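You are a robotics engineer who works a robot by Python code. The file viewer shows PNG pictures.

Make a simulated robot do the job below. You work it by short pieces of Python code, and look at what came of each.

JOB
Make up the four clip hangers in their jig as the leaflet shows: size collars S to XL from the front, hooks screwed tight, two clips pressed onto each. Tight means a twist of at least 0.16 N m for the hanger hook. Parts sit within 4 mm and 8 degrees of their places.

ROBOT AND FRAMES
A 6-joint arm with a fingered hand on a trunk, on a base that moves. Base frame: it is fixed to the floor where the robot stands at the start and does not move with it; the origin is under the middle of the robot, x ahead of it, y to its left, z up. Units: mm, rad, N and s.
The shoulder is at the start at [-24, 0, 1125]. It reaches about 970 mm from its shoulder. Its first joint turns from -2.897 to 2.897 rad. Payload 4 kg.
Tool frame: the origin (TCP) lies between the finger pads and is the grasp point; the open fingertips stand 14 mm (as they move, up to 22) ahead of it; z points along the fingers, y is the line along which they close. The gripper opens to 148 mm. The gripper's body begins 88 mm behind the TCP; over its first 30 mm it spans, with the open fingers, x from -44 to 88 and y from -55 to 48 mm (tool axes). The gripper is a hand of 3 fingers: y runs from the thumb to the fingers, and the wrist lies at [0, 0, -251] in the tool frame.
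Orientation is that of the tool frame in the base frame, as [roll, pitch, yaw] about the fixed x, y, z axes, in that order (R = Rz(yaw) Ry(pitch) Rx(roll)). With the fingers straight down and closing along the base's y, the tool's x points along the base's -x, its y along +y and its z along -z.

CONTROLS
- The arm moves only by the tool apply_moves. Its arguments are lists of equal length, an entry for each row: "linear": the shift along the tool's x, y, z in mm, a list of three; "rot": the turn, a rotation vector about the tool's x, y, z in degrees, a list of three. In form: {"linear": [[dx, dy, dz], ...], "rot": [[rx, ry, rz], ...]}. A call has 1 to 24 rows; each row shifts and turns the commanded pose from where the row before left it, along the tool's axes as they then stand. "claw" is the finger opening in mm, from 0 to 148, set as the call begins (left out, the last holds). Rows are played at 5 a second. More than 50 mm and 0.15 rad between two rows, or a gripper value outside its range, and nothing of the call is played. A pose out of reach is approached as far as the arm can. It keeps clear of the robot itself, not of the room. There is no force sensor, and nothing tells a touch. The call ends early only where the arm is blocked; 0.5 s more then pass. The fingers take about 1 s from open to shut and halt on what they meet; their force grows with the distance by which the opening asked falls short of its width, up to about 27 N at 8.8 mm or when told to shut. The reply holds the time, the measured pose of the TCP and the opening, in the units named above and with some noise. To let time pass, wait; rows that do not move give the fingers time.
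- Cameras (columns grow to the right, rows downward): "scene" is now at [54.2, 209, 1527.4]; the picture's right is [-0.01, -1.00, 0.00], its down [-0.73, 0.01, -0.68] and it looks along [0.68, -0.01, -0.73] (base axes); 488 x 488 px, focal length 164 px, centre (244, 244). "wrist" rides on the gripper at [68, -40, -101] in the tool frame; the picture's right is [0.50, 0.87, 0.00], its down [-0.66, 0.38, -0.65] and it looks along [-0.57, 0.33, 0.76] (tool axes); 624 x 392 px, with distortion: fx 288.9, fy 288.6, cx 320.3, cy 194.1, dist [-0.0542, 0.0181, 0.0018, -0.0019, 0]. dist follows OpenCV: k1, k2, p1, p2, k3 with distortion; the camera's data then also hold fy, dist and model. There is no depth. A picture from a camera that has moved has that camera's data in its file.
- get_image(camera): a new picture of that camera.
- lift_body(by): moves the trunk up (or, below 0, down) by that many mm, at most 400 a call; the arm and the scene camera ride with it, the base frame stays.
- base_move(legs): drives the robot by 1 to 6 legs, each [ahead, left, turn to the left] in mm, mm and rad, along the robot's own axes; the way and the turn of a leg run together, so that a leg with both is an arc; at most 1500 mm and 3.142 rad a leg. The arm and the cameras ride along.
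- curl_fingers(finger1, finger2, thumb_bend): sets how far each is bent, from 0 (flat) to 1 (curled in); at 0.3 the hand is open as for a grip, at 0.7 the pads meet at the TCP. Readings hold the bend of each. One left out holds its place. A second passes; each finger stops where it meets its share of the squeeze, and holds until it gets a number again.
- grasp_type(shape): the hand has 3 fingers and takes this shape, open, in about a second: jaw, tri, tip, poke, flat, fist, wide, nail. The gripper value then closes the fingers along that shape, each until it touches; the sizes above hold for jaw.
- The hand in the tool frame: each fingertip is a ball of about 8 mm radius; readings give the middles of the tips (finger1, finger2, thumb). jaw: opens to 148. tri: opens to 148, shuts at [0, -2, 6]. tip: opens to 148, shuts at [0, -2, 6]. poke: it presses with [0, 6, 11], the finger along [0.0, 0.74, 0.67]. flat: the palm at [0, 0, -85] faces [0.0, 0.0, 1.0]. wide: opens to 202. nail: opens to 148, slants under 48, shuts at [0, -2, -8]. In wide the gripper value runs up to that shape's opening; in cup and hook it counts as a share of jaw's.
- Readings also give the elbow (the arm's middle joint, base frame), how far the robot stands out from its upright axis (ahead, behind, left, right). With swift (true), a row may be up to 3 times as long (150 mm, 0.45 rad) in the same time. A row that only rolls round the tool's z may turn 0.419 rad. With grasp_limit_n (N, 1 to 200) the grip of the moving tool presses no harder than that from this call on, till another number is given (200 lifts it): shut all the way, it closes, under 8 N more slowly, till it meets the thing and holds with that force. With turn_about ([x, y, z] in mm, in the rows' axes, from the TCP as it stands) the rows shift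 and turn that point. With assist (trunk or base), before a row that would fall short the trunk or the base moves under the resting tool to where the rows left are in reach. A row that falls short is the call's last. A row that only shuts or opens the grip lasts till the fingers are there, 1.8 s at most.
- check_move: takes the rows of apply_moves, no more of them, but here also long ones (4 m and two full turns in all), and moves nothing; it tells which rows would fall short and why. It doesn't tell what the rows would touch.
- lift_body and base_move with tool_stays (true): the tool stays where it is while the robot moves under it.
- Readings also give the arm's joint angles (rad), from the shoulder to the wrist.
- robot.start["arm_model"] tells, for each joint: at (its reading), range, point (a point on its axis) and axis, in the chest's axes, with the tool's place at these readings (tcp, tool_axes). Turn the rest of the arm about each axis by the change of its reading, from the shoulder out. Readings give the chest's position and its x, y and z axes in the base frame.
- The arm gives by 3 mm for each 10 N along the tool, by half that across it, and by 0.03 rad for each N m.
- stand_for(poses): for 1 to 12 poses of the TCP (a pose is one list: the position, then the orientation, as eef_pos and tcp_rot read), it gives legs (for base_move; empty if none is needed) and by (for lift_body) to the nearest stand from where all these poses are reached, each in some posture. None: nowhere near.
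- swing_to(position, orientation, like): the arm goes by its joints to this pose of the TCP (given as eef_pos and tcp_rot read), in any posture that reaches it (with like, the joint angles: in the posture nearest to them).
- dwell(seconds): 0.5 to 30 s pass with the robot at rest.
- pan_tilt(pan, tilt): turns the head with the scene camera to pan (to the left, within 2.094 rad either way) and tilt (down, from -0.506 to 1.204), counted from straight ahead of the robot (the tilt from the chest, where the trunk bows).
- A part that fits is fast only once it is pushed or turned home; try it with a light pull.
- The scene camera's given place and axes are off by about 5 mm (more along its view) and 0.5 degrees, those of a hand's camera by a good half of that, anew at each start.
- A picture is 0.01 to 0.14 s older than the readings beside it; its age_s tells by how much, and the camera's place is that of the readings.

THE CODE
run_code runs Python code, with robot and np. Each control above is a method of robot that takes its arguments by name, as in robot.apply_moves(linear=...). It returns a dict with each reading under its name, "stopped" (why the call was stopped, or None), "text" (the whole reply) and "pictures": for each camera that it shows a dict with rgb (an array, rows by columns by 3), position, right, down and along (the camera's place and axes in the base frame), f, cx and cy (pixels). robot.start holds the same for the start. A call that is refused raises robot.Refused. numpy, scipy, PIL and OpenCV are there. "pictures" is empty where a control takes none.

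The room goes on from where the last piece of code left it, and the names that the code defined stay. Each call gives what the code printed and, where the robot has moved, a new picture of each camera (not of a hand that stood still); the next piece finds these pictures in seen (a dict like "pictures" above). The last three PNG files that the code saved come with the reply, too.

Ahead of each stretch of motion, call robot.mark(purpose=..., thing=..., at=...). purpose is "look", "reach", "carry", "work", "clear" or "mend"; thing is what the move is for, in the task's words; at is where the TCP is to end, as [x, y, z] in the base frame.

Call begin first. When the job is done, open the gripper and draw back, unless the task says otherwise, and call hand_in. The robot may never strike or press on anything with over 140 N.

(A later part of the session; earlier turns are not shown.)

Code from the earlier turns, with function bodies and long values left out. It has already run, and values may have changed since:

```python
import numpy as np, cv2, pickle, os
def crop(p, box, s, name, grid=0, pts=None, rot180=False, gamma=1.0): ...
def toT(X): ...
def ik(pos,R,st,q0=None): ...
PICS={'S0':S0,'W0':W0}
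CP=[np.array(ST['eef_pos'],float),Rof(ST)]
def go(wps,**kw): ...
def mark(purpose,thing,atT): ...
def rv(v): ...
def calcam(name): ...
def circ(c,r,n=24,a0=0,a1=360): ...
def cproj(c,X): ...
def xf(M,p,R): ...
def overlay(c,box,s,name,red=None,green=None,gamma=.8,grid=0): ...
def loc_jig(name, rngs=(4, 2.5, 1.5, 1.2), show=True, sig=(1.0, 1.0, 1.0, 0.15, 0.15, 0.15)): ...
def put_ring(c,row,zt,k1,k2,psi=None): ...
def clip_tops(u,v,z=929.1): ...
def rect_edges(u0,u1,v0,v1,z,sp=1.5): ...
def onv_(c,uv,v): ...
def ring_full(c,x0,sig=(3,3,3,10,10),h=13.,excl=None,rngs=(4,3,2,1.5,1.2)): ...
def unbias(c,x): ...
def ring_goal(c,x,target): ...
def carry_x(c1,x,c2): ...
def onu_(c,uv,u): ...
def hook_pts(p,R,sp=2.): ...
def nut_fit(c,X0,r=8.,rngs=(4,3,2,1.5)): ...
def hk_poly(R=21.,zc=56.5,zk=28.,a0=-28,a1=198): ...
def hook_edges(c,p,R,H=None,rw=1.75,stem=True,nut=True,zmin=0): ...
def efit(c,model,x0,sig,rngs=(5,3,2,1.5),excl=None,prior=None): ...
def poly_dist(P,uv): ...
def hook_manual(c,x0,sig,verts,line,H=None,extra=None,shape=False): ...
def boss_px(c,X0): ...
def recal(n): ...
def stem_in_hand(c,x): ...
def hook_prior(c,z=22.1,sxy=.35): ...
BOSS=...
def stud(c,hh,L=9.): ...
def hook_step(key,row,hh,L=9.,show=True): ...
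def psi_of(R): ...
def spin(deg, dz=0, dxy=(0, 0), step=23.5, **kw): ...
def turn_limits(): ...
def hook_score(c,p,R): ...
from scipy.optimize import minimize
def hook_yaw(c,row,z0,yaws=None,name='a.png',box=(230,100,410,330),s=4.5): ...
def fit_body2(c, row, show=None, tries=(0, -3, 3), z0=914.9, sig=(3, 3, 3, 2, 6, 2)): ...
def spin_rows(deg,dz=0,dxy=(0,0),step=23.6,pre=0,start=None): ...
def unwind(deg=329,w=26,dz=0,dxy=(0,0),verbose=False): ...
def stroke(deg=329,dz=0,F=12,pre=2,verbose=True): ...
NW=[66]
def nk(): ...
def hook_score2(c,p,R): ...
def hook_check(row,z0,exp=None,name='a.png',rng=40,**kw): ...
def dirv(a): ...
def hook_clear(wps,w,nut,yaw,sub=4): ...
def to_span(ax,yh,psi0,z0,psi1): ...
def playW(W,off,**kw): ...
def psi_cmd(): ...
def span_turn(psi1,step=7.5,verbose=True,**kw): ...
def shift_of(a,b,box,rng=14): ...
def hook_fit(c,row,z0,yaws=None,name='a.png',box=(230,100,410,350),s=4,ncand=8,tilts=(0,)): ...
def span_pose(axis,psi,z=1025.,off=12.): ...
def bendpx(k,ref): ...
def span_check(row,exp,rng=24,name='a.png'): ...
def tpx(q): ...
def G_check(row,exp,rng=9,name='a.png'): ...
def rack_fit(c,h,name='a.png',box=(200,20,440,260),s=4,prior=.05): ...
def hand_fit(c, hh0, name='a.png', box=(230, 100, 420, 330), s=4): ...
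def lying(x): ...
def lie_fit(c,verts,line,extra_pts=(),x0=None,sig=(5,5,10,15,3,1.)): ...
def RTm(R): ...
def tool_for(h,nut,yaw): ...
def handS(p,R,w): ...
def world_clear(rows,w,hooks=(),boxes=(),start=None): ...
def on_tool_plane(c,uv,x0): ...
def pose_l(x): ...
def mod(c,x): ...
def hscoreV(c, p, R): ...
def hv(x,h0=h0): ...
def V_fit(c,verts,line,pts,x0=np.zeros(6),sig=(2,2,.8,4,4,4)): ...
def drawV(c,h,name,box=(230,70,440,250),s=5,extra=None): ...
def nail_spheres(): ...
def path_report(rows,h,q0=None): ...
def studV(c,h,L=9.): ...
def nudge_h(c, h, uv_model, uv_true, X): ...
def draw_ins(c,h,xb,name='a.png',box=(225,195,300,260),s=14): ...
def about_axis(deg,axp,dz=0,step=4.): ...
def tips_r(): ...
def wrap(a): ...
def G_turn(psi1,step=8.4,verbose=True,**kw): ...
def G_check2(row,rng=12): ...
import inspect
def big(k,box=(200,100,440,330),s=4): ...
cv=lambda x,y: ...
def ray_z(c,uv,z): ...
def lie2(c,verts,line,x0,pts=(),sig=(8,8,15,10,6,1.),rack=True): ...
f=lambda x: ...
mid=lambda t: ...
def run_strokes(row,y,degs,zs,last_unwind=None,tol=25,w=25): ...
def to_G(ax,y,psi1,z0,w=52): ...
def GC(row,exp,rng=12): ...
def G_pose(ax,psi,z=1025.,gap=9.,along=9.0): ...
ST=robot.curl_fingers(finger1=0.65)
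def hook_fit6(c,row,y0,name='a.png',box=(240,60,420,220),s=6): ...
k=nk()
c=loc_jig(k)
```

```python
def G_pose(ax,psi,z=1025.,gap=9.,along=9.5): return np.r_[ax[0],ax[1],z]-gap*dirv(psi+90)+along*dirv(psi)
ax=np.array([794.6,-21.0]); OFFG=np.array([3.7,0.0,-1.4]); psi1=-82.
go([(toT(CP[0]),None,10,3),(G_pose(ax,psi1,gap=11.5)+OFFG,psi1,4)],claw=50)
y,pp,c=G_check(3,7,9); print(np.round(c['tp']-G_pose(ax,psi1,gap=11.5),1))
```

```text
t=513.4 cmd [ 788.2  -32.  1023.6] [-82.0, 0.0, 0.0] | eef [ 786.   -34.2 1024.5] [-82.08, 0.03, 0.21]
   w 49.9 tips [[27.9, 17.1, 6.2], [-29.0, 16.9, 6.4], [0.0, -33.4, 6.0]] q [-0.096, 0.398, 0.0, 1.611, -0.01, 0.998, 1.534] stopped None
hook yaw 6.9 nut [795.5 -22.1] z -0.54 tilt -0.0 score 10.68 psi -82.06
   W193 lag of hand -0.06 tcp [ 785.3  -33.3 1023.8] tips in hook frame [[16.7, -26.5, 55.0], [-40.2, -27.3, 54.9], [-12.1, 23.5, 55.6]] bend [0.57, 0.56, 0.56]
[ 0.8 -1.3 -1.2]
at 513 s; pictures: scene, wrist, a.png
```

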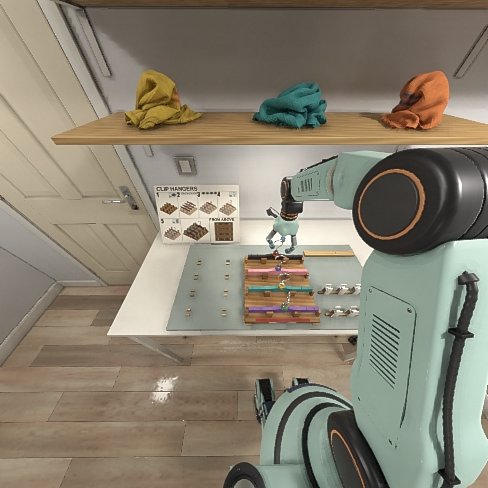

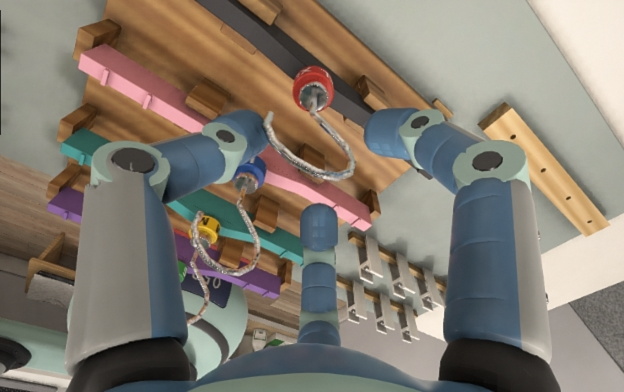

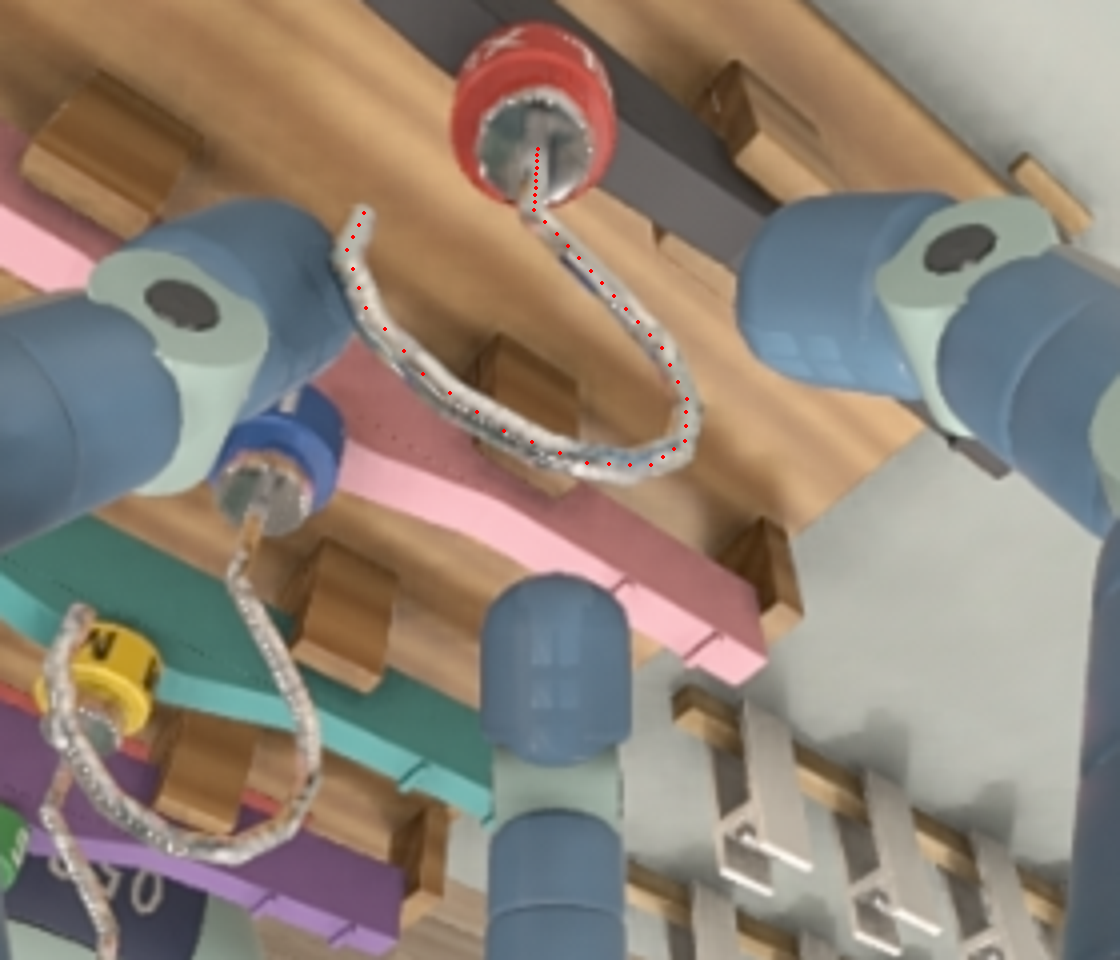

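```python
OFFG=np.array([3.7,0.2,-0.4])
go([(G_pose(ax,psi1,gap=11.5)+OFFG,psi1,10,2),(G_pose(ax,psi1-1,gap=9)+OFFG,psi1-1,10,1)],claw=36,verbose=False)
mark('work','screw the hook tight on the XL hanger',G_pose(ax,-102))
ST=robot.curl_fingers(finger1=0.65); print(ST['fingertips'])
G_turn(-96,step=4.4); y,pp,c=GC(3,0)
```

```text
[[10.9, 5.0, 4.0], [-21.9, 12.6, 5.6], [-0.4, -25.0, 6.3]]
t=517.4 cmd [ 788.4  -29.3 1024.6] [-96.0, 0.0, 0.0] | eef [ 785.   -27.1 1027.9] [-95.94, 0.4, -0.01]
   w 23.4 tips [[19.5, 9.4, 7.2], [-21.9, 12.6, 5.6], [-0.8, -24.6, 5.1]] q [-0.108, 0.394, 0.0, 1.607, -0.016, 1.002, 1.791] stopped None
hook yaw -0.2 nut [796.  -23.6] z 0.7 tilt 1.4 score 8.68 psi -95.97
   W194 lag of hand 0.03 tcp [ 785.5  -27.2 1027.1] tips in hook frame [[6.6, -14.9, 56.4], [-34.9, -14.0, 56.8], [-10.2, 20.9, 58.1]] bend [0.63, 0.6, 0.61]
wind-up 5.8 tcp-wanted [0.8 2.3 2.1]
at 517 s; pictures: scene, wrist, a.png
```

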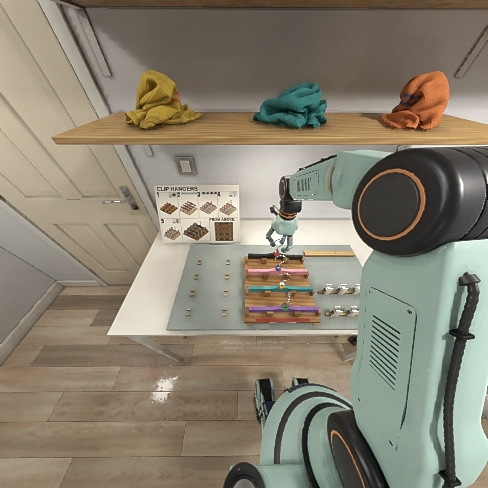

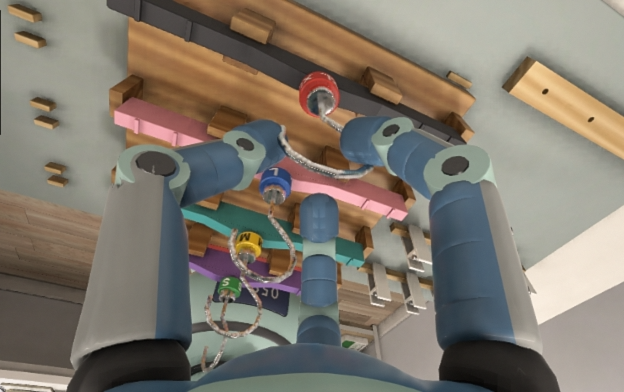

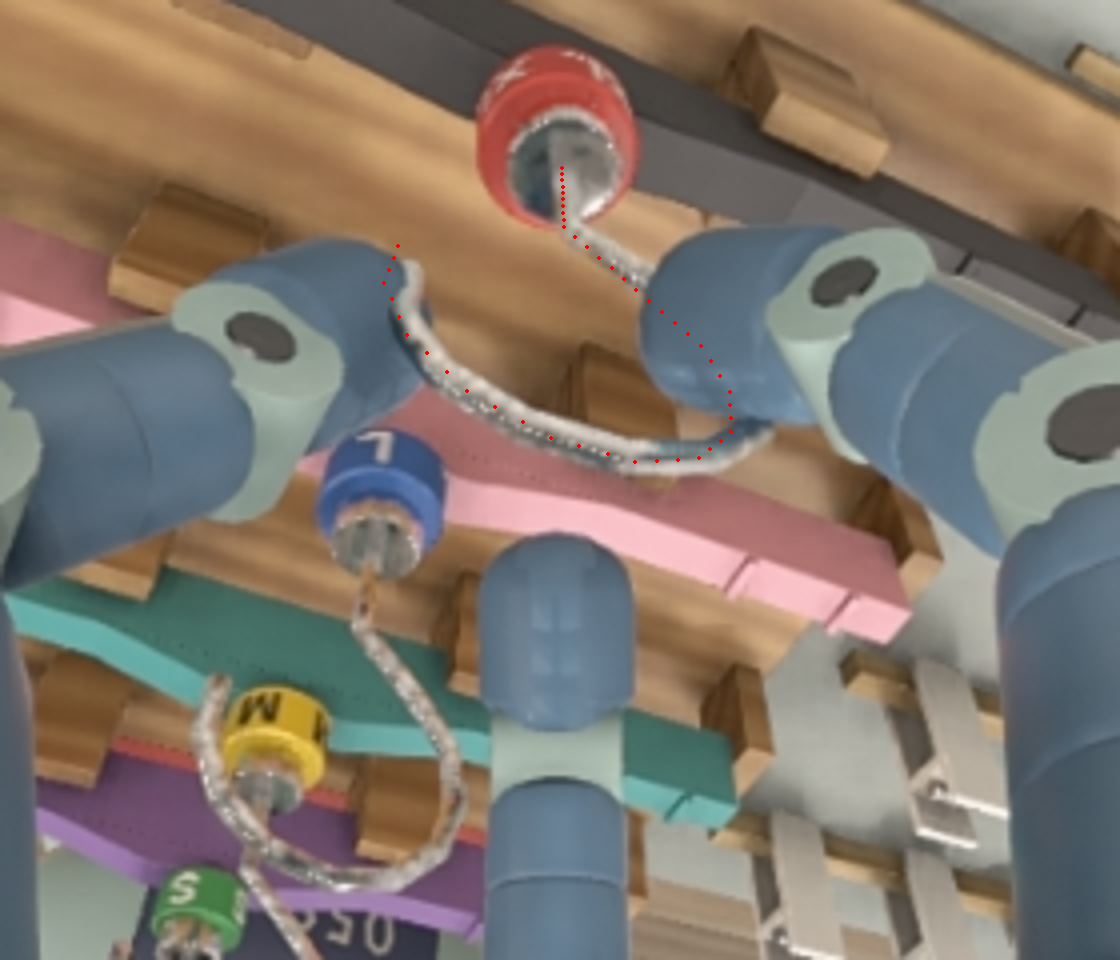

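```python
fit_body2(c,3); x6=hook_fit6(c,3,2,name='c.png')
for q,row,y0 in (('W131',2,-9),('W132',2,-11),('W163',1,-3),('W164',1,-6),('W189',3,7)):
    cc=calcam(q); S0_=ST; ST=PICS[q]['st']; print(q,end=' '); hook_fit6(cc,row,y0,name='tmp.jpg'); ST=S0_
```

```text
body [793.76, -20.88, 915.39, 1.03, 0.53, -0.35] [0.2, 0.29, 0.71, 0.25, 0.16, 0.08] score 115 boss top [794.2 -21.8 963.5]
yaw,du,dv,dz,tilt u,tilt about u [ 6.9 -0.9  0.3 -0.3  2.   3.4] score 9.13 tips [[5.4, -11.8, 58.3], [-35.7, -5.7, 58.3], [-6.9, 25.9, 57.8]]
W131 yaw,du,dv,dz,tilt u,tilt about u [-15.4  -1.4   0.3   1.5   3.    0.2] score 9.49 tips [[6.8, -19.1, 53.0], [-39.7, -24.0, 53.4], [-12.1, 18.9, 54.2]]
W132 yaw,du,dv,dz,tilt u,tilt about u [-11.7   0.2  -0.1  -1.   -0.2   0.2] score 9.3 tips [[6.7, -15.5, 56.8], [-36.8, -20.4, 57.8], [-6.6, 20.8, 56.5]]
W163 yaw,du,dv,dz,tilt u,tilt about u [-3.   0.3  0.1 -0.6  0.9  0.7] score 9.47 tips [[7.8, -18.0, 56.6], [-39.2, -17.5, 56.4], [-8.0, 19.5, 56.8]]
W164 yaw,du,dv,dz,tilt u,tilt about u [-0.5 -0.2  0.5 -0.6  0.8  1.6] score 9.15 tips [[2.3, -11.3, 58.2], [-39.5, -14.3, 56.9], [-7.1, 21.4, 56.8]]
W189 yaw,du,dv,dz,tilt u,tilt about u [ 6.5  0.7 -0.1 -0.2  0.4  1.5] score 9.65 tips [[6.7, -11.2, 54.6], [-32.0, -10.7, 56.1], [-7.3, 24.4, 54.5]]
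at 517 s; pictures: c.png
```

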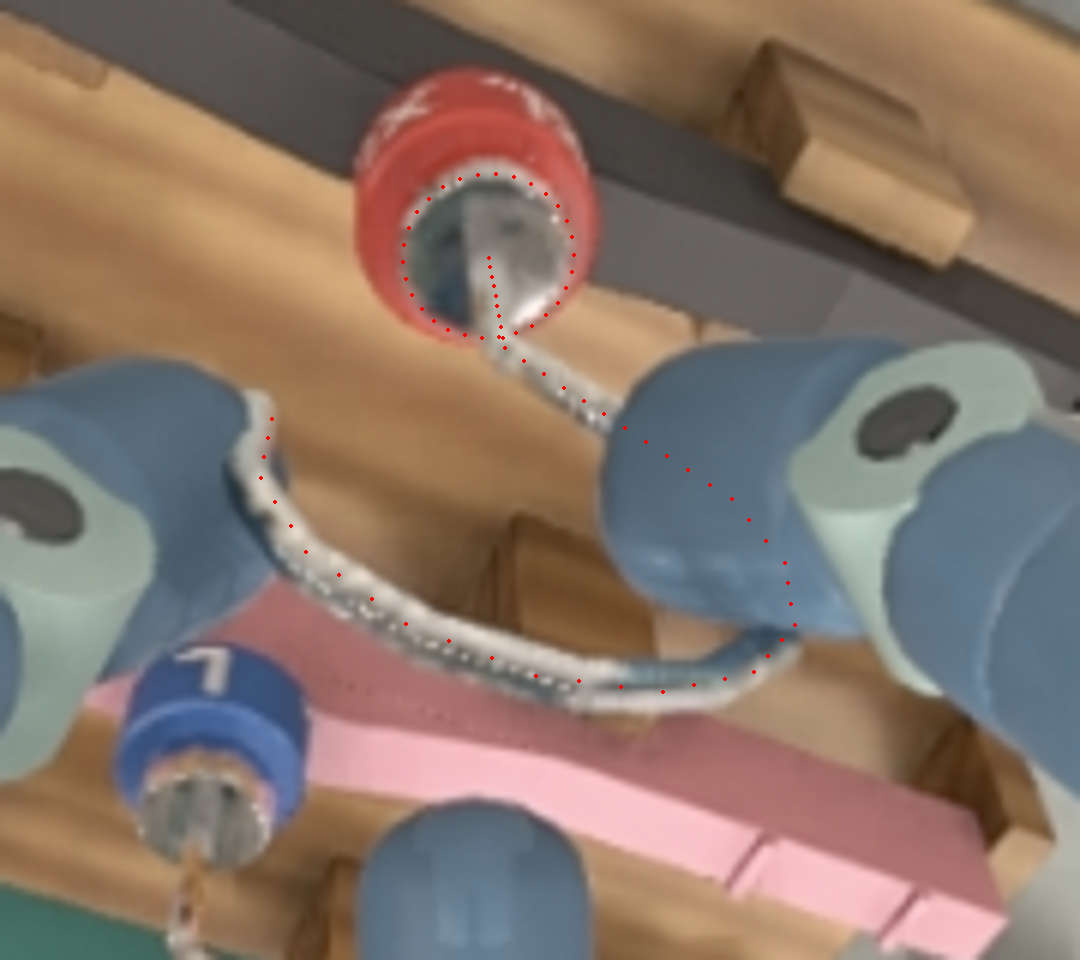

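```python
def q7lag(q):
    P=PICS[q]; st=P['st']; qm=np.array(st['joint angles']); qi,e,_=ik(P['cmd'][0],P['cmd'][1],st,q0=qm)
    return np.round(np.degrees(qi-qm),2)
for q in ['W124','W125','W126','W127','W128','W129','W130','W131','W132','W157','W158','W159','W160','W161','W162','W163','W164','W184','W185','W186','W187','W188','W189','W190','W192','W193','W194']:
    st=PICS[q]['st']; print(q,round(psi_of(PICS[q]['cmd'][1])),q7lag(q).tolist(),st['fingertips'][0])
```

```text
W124 20 [0.08, 0.44, 0.0, -0.24, 0.11, -0.26, -0.2] [14.8, 7.9, 4.3]
W125 -22 [0.05, 0.57, 0.0, -0.61, -0.03, 0.03, -0.21] [14.8, 7.9, 4.3]
W126 -82 [0.08, 0.51, 0.0, -0.38, -0.03, -0.04, -0.43] [14.4, 12.1, 5.1]
W127 -65 [0.11, 0.45, 0.0, -0.32, -0.01, -0.07, -0.28] [29.6, 17.3, 6.4]
W128 -65 [0.11, 0.45, 0.0, -0.44, -0.01, -0.08, -0.17] [13.9, 8.1, 4.2]
W129 -82 [0.1, 0.7, 0.0, -0.59, 0.05, -0.06, -0.14] [17.5, 8.9, 8.3]
W130 -99 [0.1, 0.39, 0.0, -0.22, 0.15, -0.45, -0.12] [19.0, 8.0, 7.4]
W131 -107 [0.27, 0.52, 0.0, -0.35, 0.37, -0.28, -0.18] [20.0, 8.6, 8.5]
W132 -107 [0.26, 0.51, 0.0, -0.33, 0.24, -0.22, 0.0] [16.7, 6.0, 6.6]
W157 33 [0.28, 0.32, 0.0, -0.32, -0.02, -0.13, -0.23] [28.7, 16.1, 5.8]
W158 -60 [0.18, 0.59, 0.0, -0.76, -0.09, 0.37, -0.41] [16.6, 8.7, 7.5]
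W159 -94 [0.02, 0.28, 0.0, -0.14, -0.2, -0.23, -0.25] [19.2, 10.4, 8.0]
W160 -58 [0.17, 0.11, 0.0, -0.16, -0.04, -0.17, -0.32] [40.6, 23.5, 5.6]
W161 -58 [0.06, 0.39, 0.0, -0.44, -0.03, -0.16, 0.05] [13.9, 8.1, 4.8]
W162 -84 [-0.02, 0.57, 0.0, -0.41, -0.34, -0.01, 0.36] [18.9, 9.0, 8.7]
W163 -102 [0.04, 0.41, 0.0, -0.37, -0.31, -0.07, 0.54] [20.9, 7.8, 6.2]
W164 -102 [0.05, 0.43, 0.0, -0.38, -0.31, -0.06, 0.41] [14.9, 3.3, 4.8]
W184 -19 [-0.04, 0.86, 0.0, -1.09, 0.03, 0.56, -0.18] [29.7, 16.9, 6.1]
W185 -56 [-0.0, 0.69, 0.0, -0.94, 0.08, 0.34, -0.19] [13.1, 11.5, 4.9]
W186 -61 [-0.13, 0.67, 0.0, -0.99, -0.05, 0.41, 0.02] [14.3, 5.4, 5.8]
W187 -85 [-0.18, 0.72, 0.0, -0.75, -0.23, 0.08, 0.33] [11.2, 15.8, 3.6]
W188 -73 [-0.01, 0.48, 0.0, -0.58, -0.14, 0.09, -0.09] [31.9, 18.5, 5.9]
W189 -90 [-0.09, 0.59, 0.0, -0.68, -0.16, 0.47, 0.45] [17.1, 8.4, 7.6]
W190 -84 [-0.1, 0.67, 0.0, -0.85, -0.2, 0.29, 0.09] [15.5, 8.9, 4.1]
W192 -84 [-0.2, 0.69, 0.0, -0.88, -0.23, 0.35, 0.2] [5.7, 4.8, 1.1]
W193 -82 [-0.23, 0.5, 0.0, -0.76, -0.33, 0.41, 0.3] [27.9, 17.1, 6.2]
W194 -96 [0.26, 0.8, 0.0, -0.76, 0.03, 0.37, -0.23] [19.5, 9.4, 7.2]
at 517 s; pictures: none, as the robot has not moved
```

```python
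mark('look','XL hook standing free',G_pose(ax,-88,gap=11))
go([(toT(CP[0]),None,10,2),(G_pose(ax,-88,gap=11)+OFFG+[0,.8,-.8],-88,10,2)],claw=54)
y,pp,c=G_check(3,3,12); print(np.round(c['tp']-G_pose(ax,-88,gap=11),1)); x6=hook_fit6(c,3,3,name='tmp.jpg')
for row,y0 in ((2,-8),(1,-4)):
    cc=dict(c); hook_fit(cc,row,963.,np.arange(y0-12,y0+13,3),name='b%d.png'%row,box=(170,150,330,330),s=5)
```

```text
t=519.3 cmd [ 787.6  -29.9 1023.8] [-88.0, 0.0, 0.0] | eef [ 785.1  -29.5 1025.2] [-88.15, 0.22, 0.16]
   w 55.3 tips [[30.9, 18.3, 5.1], [-29.9, 18.1, 7.0], [0.2, -35.0, 6.0]] q [-0.105, 0.393, 0.0, 1.614, -0.016, 0.998, 1.649] stopped None
hook yaw 8.3 nut [794.5 -21.9] z -0.57 tilt 0.1 score 10.99 psi -88.05
   W195 lag of hand -0.05 tcp [ 783.8  -29.9 1025.1] tips in hook frame [[16.8, -27.9, 57.6], [-43.6, -21.0, 55.5], [-7.9, 28.5, 56.8]] bend [0.55, 0.55, 0.55]
[-0.1  1.   0.1]
yaw,du,dv,dz,tilt u,tilt about u [ 7.1 -0.  -0.3 -0.9  0.3  0.2] score 11.02 tips [[17.2, -27.2, 58.1], [-43.3, -21.5, 55.9], [-8.5, 28.7, 57.1]]
hook yaw -7.7 nut [714.3 -21.8] z -0.56 tilt 0.1 score 9.56 psi -88.05
hook yaw -13.6 nut [635.1 -21.3] z 0.16 tilt -0.2 score 8.26 psi -88.05
at 519 s; pictures: scene, wrist, a.png, b2.png, b1.png
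```

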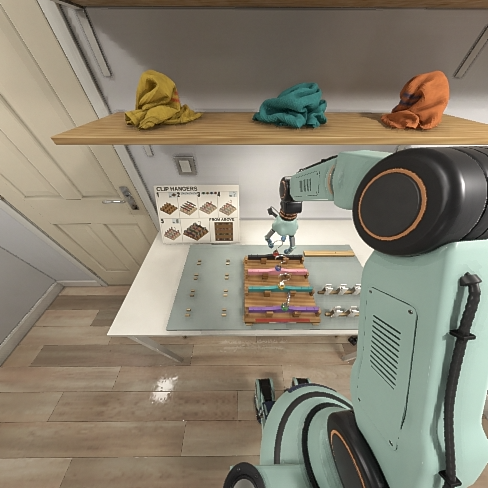

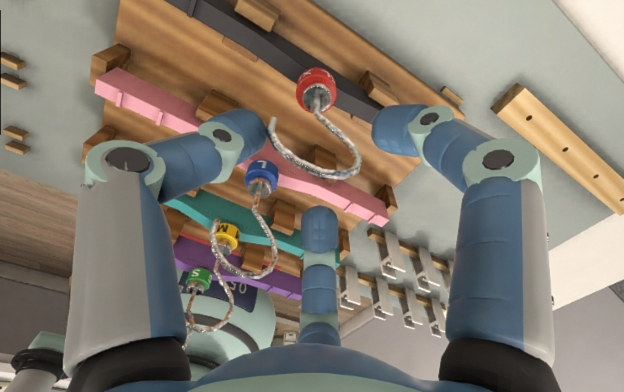

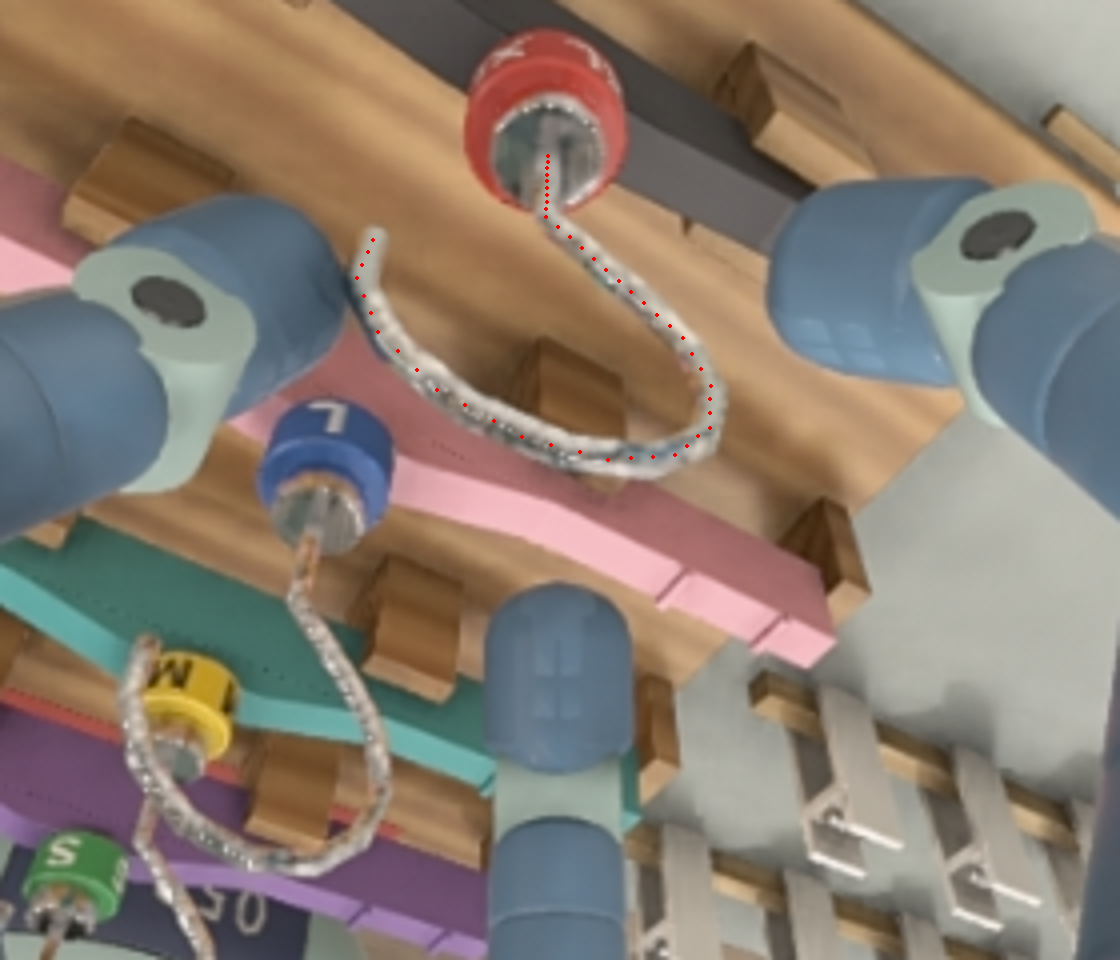

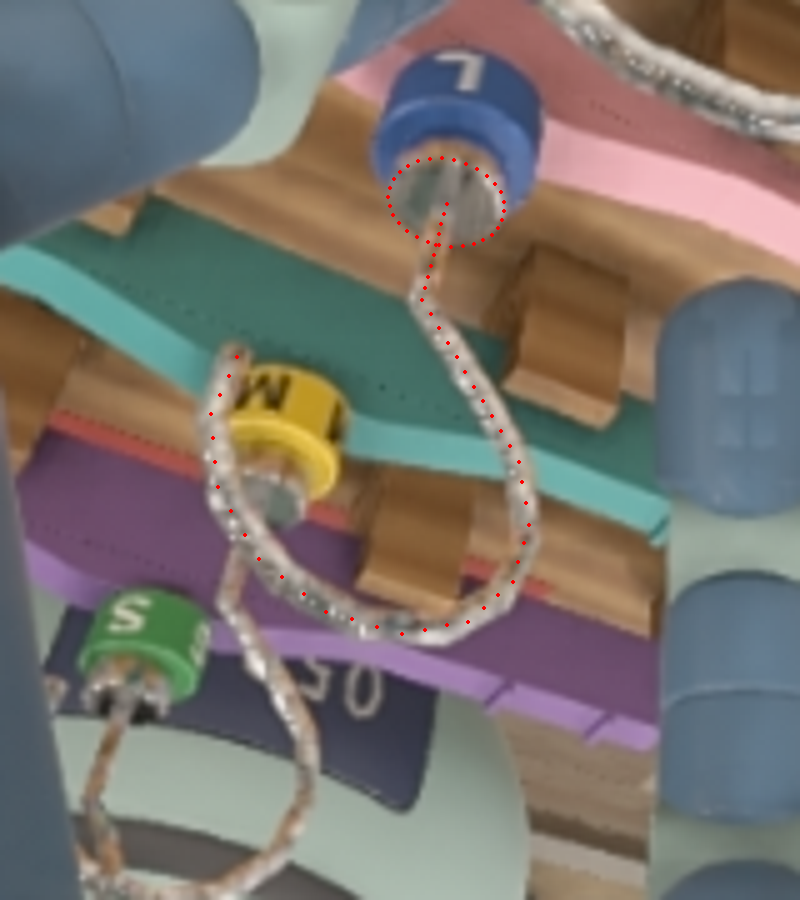

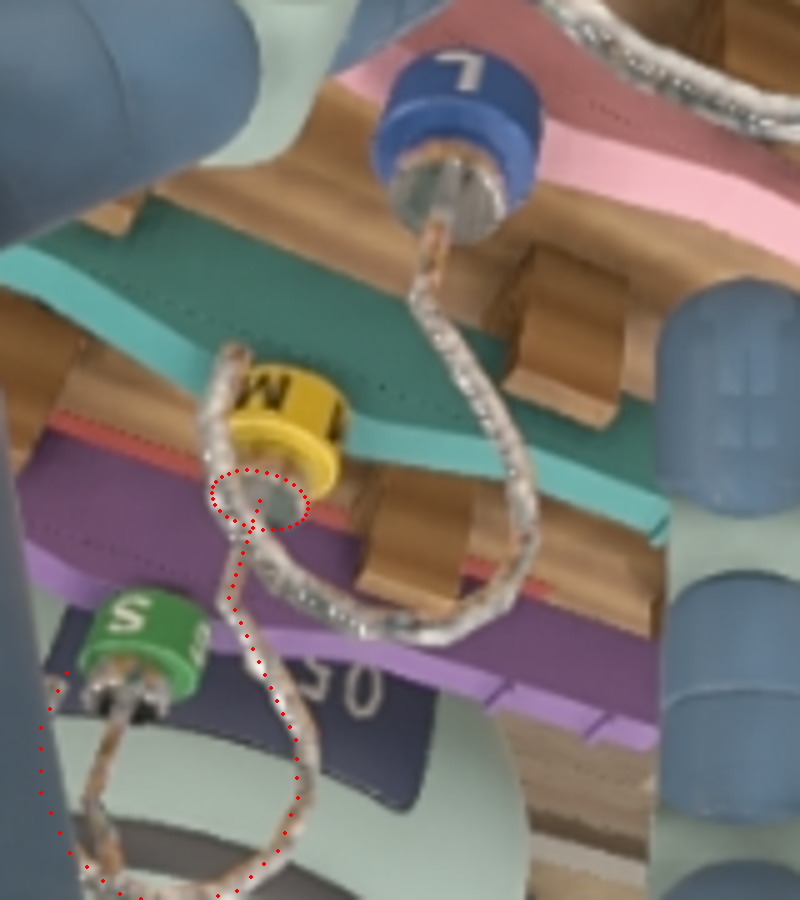

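```python
def G_pose(ax,psi,z=1025.,gap=9.,along=10.3): return np.r_[ax[0],ax[1],z]-gap*dirv(psi+90)+along*dirv(psi)
ax=np.array([794.6,-21.9]); OFFG=np.array([3.7,0.9,-1.0]); psi1=-82.5
mark('work','screw the hook tight on the XL hanger',G_pose(ax,-90))
go([(G_pose(ax,psi1,gap=11.5)+OFFG,psi1,10,1)],verbose=False)
go([(G_pose(ax,psi1,gap=11.5)+OFFG,psi1,10,1),(G_pose(ax,psi1,gap=9.2)+OFFG,psi1,10,1)],claw=43,grasp_limit_n=27)
y,pp,c=GC(3,7,9)
```

```text
t=521.2 cmd [ 790.5  -32.4 1024. ] [-82.5, 0.0, 0.0] | eef [ 787.9  -34.5 1024.8] [-82.42, 0.22, 0.12]
   w 42.8 tips [[26.2, 15.2, 6.0], [-25.0, 13.8, 6.0], [-0.5, -29.6, 6.2]] q [-0.096, 0.4, 0.0, 1.602, -0.012, 1.004, 1.543] stopped None
hook yaw 6.9 nut [795.  -21.9] z -1.2 tilt 0.4 score 11.06 psi -82.39
   W196 lag of hand 0.11 tcp [ 787.   -33.2 1025.3] tips in hook frame [[16.7, -25.1, 57.6], [-34.5, -24.3, 57.2], [-10.5, 19.4, 57.2]] bend [0.59, 0.59, 0.59]
wind-up -0.7 tcp-wanted [-0.1  0.1  0.3]
at 521 s; pictures: scene, wrist, a.png
```

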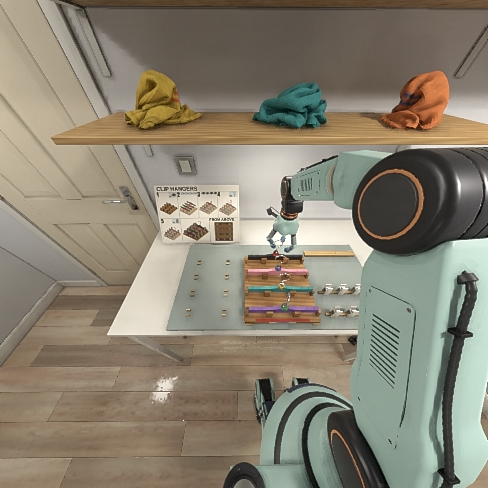

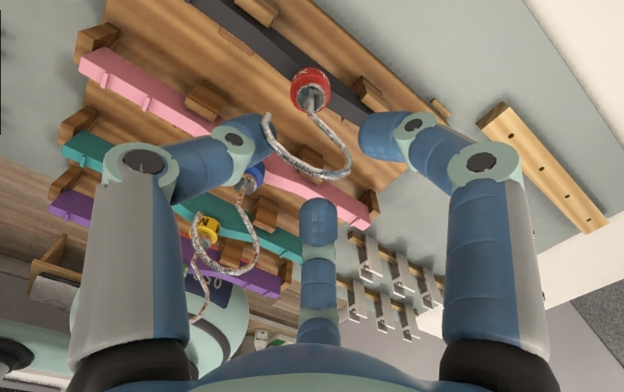

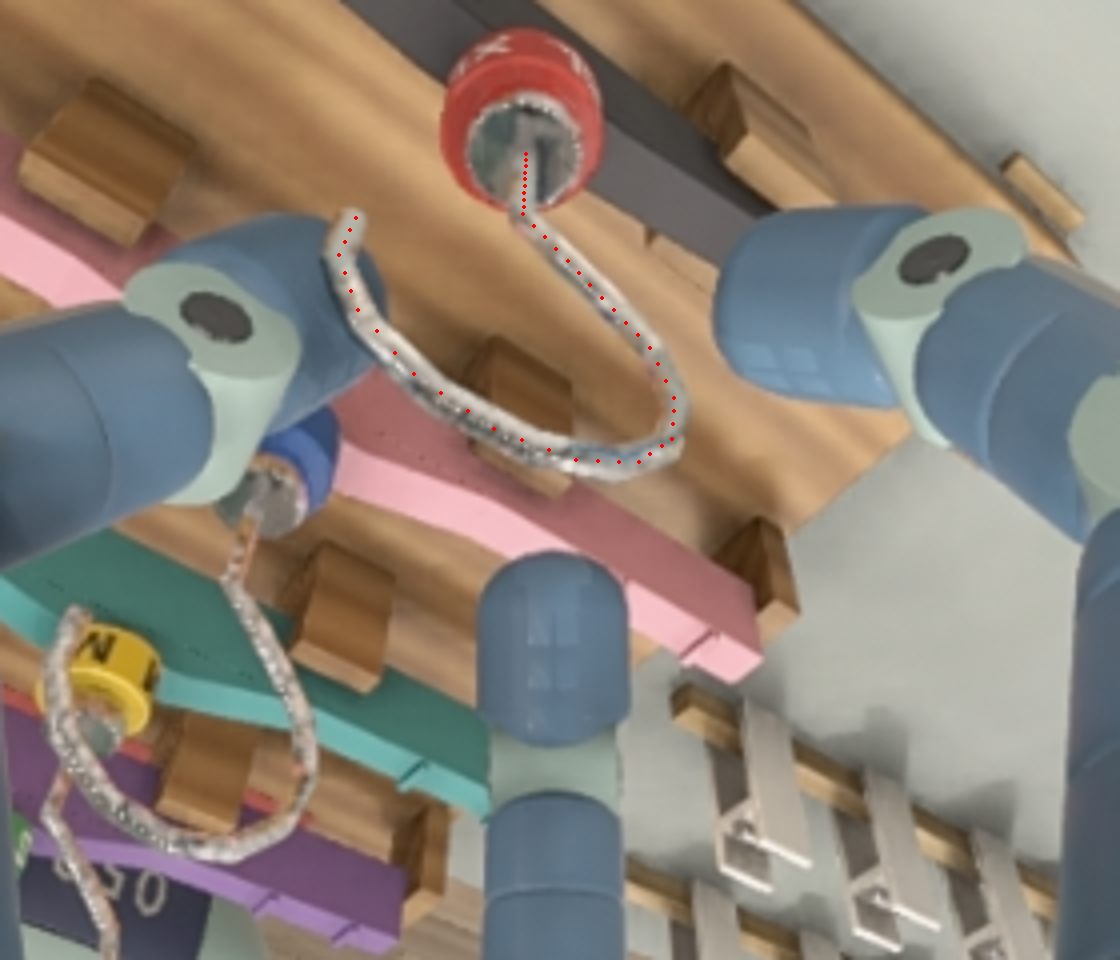

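```python
ST=robot.curl_fingers(finger1=0.655); print(ST['fingertips'])
y,pp,c=GC(3,5,9); kA='W%d'%NW[0]
OFFG=np.array([3.7,1.2,-1.2])
def G_pose(ax,psi,z=1025.,gap=9.,along=10.0): return np.r_[ax[0],ax[1],z]-gap*dirv(psi+90)+along*dirv(psi)
G_turn(-92,step=3.2); y,pp,c=GC(3,3,9); x6=hook_fit6(c,3,3,name='tmp.jpg')
```

```text
[[15.1, 7.3, 5.6], [-25.0, 13.8, 6.0], [-0.5, -29.6, 6.2]]
hook yaw 4.3 nut [792.8 -21.5] z -1.18 tilt -0.7 score 9.5 psi -82.18
   W197 lag of hand 0.32 tcp [ 787.   -33.7 1025.1] tips in hook frame [[9.6, -18.1, 57.6], [-30.1, -27.0, 57.6], [-8.3, 17.8, 57.3]] bend [0.65, 0.59, 0.58]
wind-up -3.5 tcp-wanted [ 0.  -0.4  0.1]
t=523.5 cmd [ 789.   -30.4 1023.8] [-92.0, 0.0, 0.0] | eef [ 786.1  -30.  1025.8] [-91.53, -0.11, 0.15]
   w 21.1 tips [[16.8, 5.4, 5.0], [-25.0, 13.8, 6.0], [-0.1, -28.0, 5.6]] q [-0.101, 0.401, 0.0, 1.602, -0.01, 1.009, 1.705] stopped None
hook yaw -9.0 nut [794.8 -19.9] z -0.77 tilt 0.5 score 6.08 psi -91.79
   W198 lag of hand 0.21 tcp [ 785.8  -29.  1027.3] tips in hook frame [[9.3, -13.7, 60.1], [-31.1, -27.3, 58.8], [-11.7, 17.3, 59.6]] bend [0.66, 0.59, 0.59]
wind-up -7.3 tcp-wanted [0.5 2.6 2.3]
yaw,du,dv,dz,tilt u,tilt about u [ 2.4 -0.1 -0.4  1.6 -0.   3.3] score 6.04 tips [[7.9, -7.1, 58.2], [-34.4, -12.5, 57.7], [-6.6, 27.3, 55.9]]
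at 524 s; pictures: scene, wrist, a.png
```

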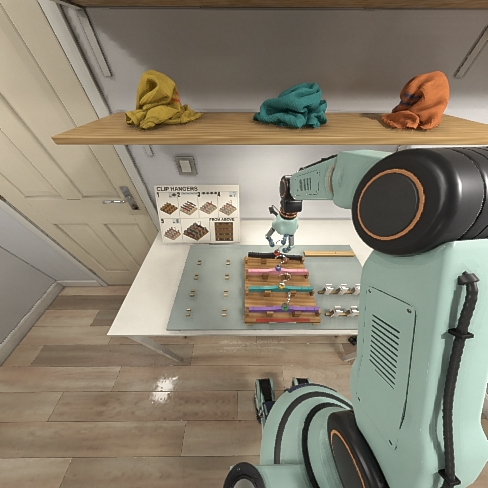

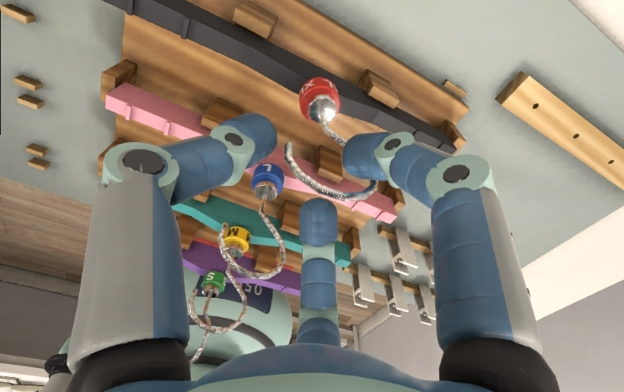

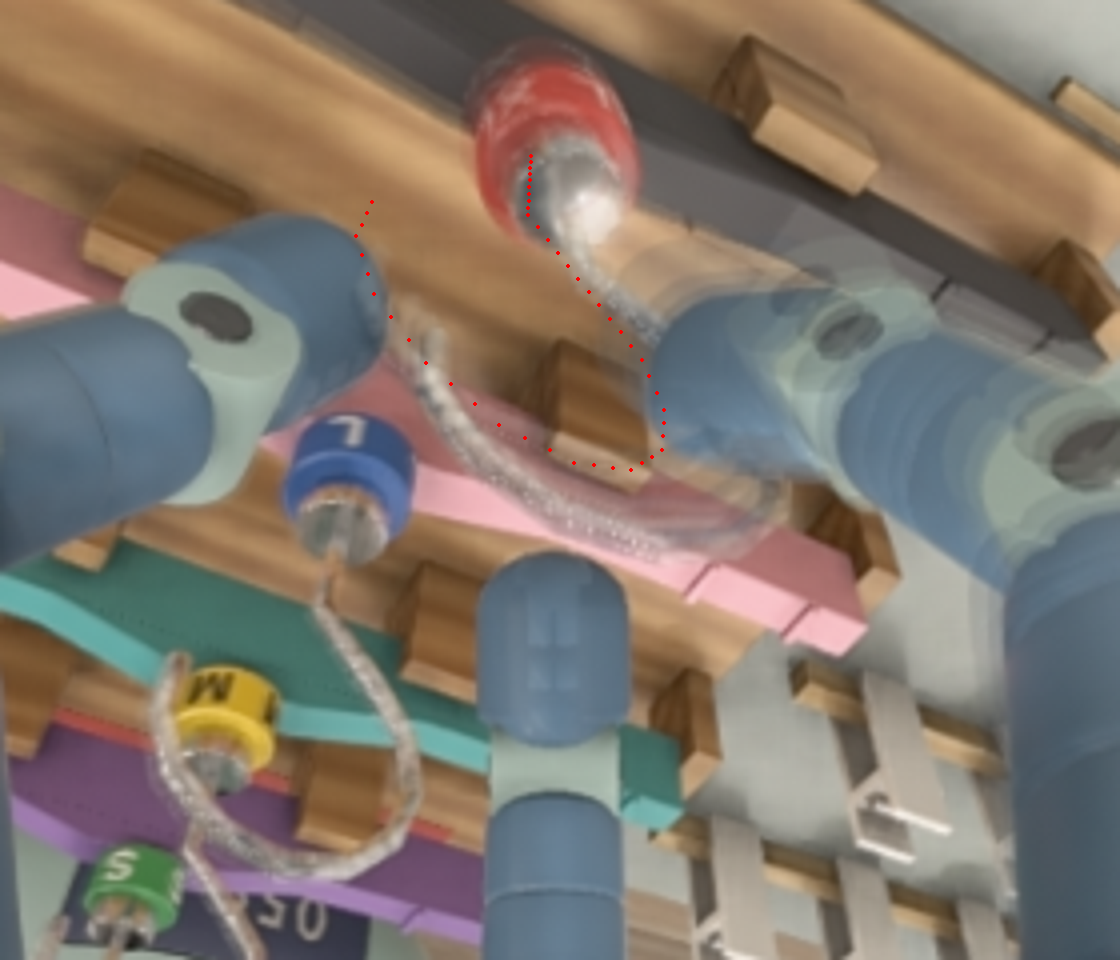

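```python
k=nk(); c=loc_jig(k); 
r=robot.get_image(camera='wrist'); print(r['fingertips'],r['clock']) if 'fingertips' in r else None
fit_body2(c,3,'b.png')
def hook_fit6(c,row,y0,name='a.png',box=(240,60,420,220),s=6,rr=np.arange(-3,3.1,1),tt=np.arange(-7,8.1,1)):
    b=BOSS[row]
    def pose(x):
        Q=rv([x[5],x[4],0]); return np.r_[b[0]+x[1],b[1]+x[2],915]+Q@[0,0,48+x[3]],Q@rv([0,0,x[0]])
    cand=sorted([(hook_score2(c,*pose([y,-.3*t,0,dz+.87*abs(r),t,r])),y,dz+.87*abs(r),t,r) for y in y0+np.arange(-9,10,3) for dz in(-1,.5) for t in tt for r in rr],reverse=True)[:8]; best=None
    for sc,y,dz,t,r in cand:
        f=lambda x:-hook_score2(c,*pose(x))+.05*((x[1]+.3*x[4])**2+x[2]**2)+.02*(x[3]+.7-.87*abs(x[5]))**2
        x0=np.array([y,-.3*t,0,dz,t,r],float); q=minimize(f,x0,method='Nelder-Mead',options=dict(initial_simplex=np.vstack([x0,x0+np.diag([2,.5,.5,.5,.5,.5])]),xatol=.05,fatol=.005))
        if best is None or q.fun<best.fun: best=q
    p,R=pose(best.x); tips=np.array(ST['fingertips'])@c['tR'].T+c['tp']; c['hook']=(p,R)
    print('yaw,du,dv,dz,tilt u,tilt about u',np.round(best.x,1),'score',round(-best.fun,2),'tips',np.round((tips-p)@R,1).tolist())
    overlay(c,box,s,name,cproj(c,np.vstack([hook_pts(p,R,sp=2),xf(circ([0,0,7.5],8.3,30),p,R)[:,:3]]))); return best.x
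if 'fingertips' in r: ST={**ST,'fingertips':r['fingertips']}
x6=hook_fit6(c,3,4,name='c.png',rr=np.arange(0,8.1,1),tt=np.arange(-6,6.1,1))
```

```text
W199 dpose [-0.35, 0.14, 1.42, 0.13, 0.09, -0.01] [0.11, 0.14, 0.13, 0.05, 0.05, 0.02] 296 0.22
body [794.63, -20.57, 913.64, 1.25, 2.62, -0.69] [0.44, 0.71, 1.77, 0.51, 0.29, 0.13] score 52 boss top [796.8 -21.6 961.7]
yaw,du,dv,dz,tilt u,tilt about u [ 7.3 -0.3  0.6  5.6 -0.8  6.1] score 9.51 tips [[9.4, -3.2, 54.8], [-33.3, -4.9, 55.2], [-2.1, 32.2, 51.0]]
at 524 s; pictures: b.png, c.png
```

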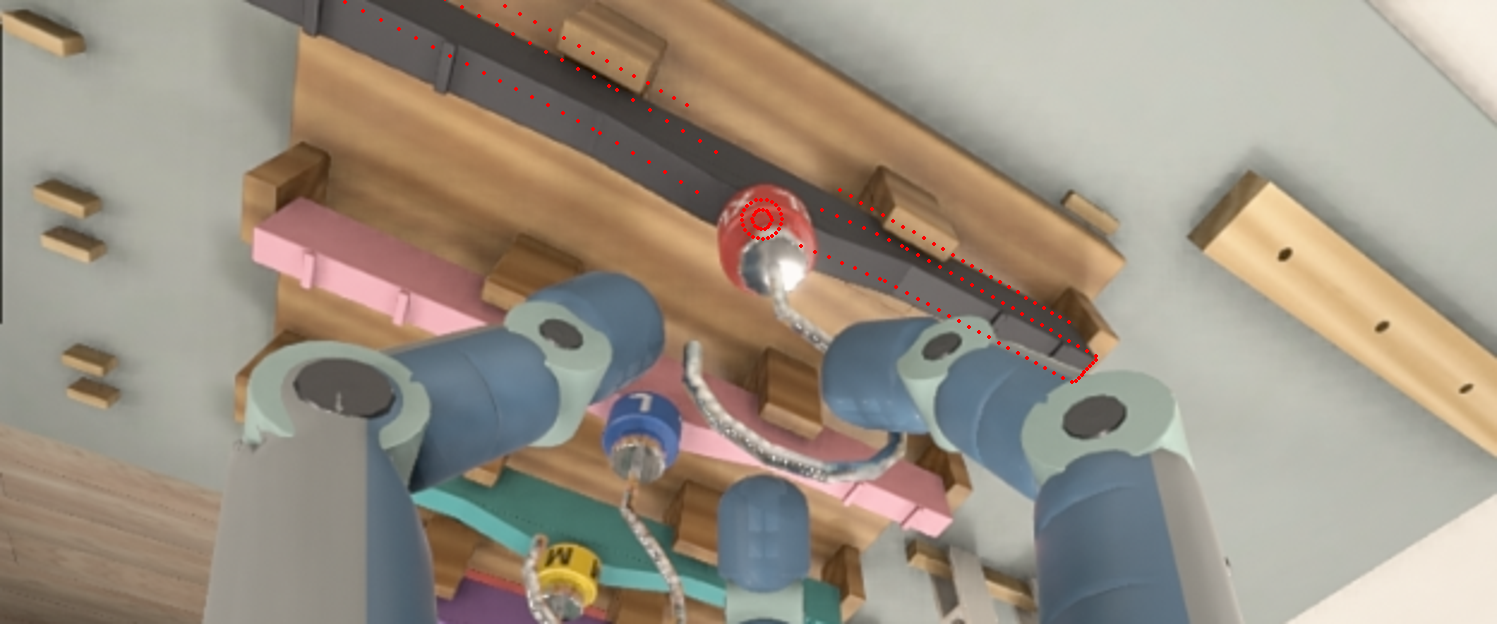

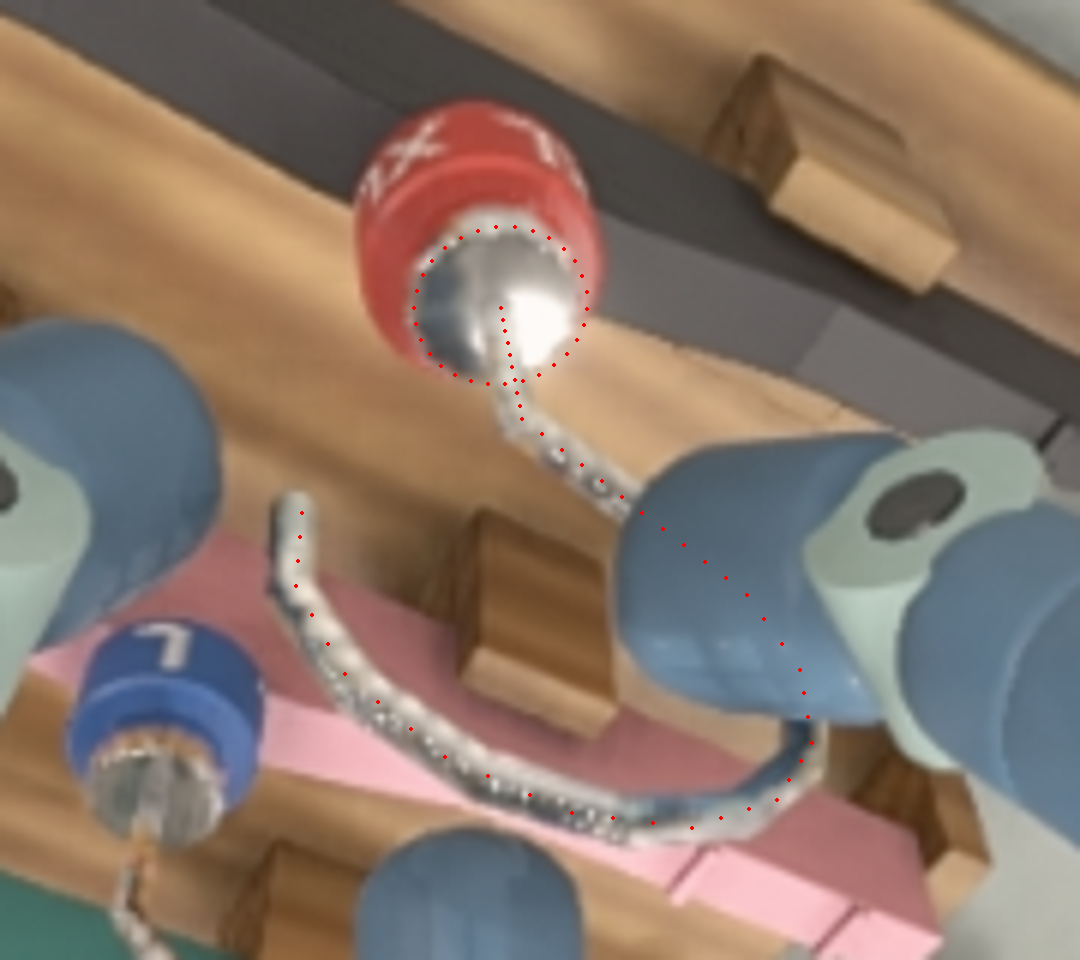

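```python
mark('mend','let the XL hanger settle in its forks',toT(CP[0]))
go([(toT(CP[0]),None,10,4)],claw=68,grasp_limit_n=12)
k=nk(); c=loc_jig(k); fit_body2(c,3,'b.png'); x6=hook_fit6(c,3,6,name='c.png',rr=np.arange(-2,7.1,1),tt=np.arange(-6,6.1,1))
```

```text
t=525.2 cmd [ 789.   -30.4 1023.8] [-92.0, 0.0, 0.0] | eef [ 785.4  -31.7 1025.1] [-92.05, -0.11, 0.27]
   w 67.6 tips [[36.0, 20.6, 6.0], [-36.2, 20.8, 5.6], [-0.1, -43.3, 5.8]] q [-0.099, 0.401, 0.0, 1.602, -0.012, 1.009, 1.712] stopped None
W200 dpose [-1.22, 0.24, -0.49, 0.03, 0.22, 0.06] [0.09, 0.13, 0.14, 0.05, 0.05, 0.02] 314 0.2
body [794.31, -21.9, 914.64, -0.54, -0.88, -0.21] [0.22, 0.31, 0.74, 0.26, 0.18, 0.1] score 101 boss top [793.6 -21.4 962.7]
yaw,du,dv,dz,tilt u,tilt about u [ 8.6 -0.6  0.1 -1.2  0.4  0.2] score 11.37 tips [[21.3, -34.4, 56.7], [-49.7, -21.4, 57.1], [-2.5, 35.0, 56.9]]
at 525 s; pictures: scene, wrist, b.png, c.png
```

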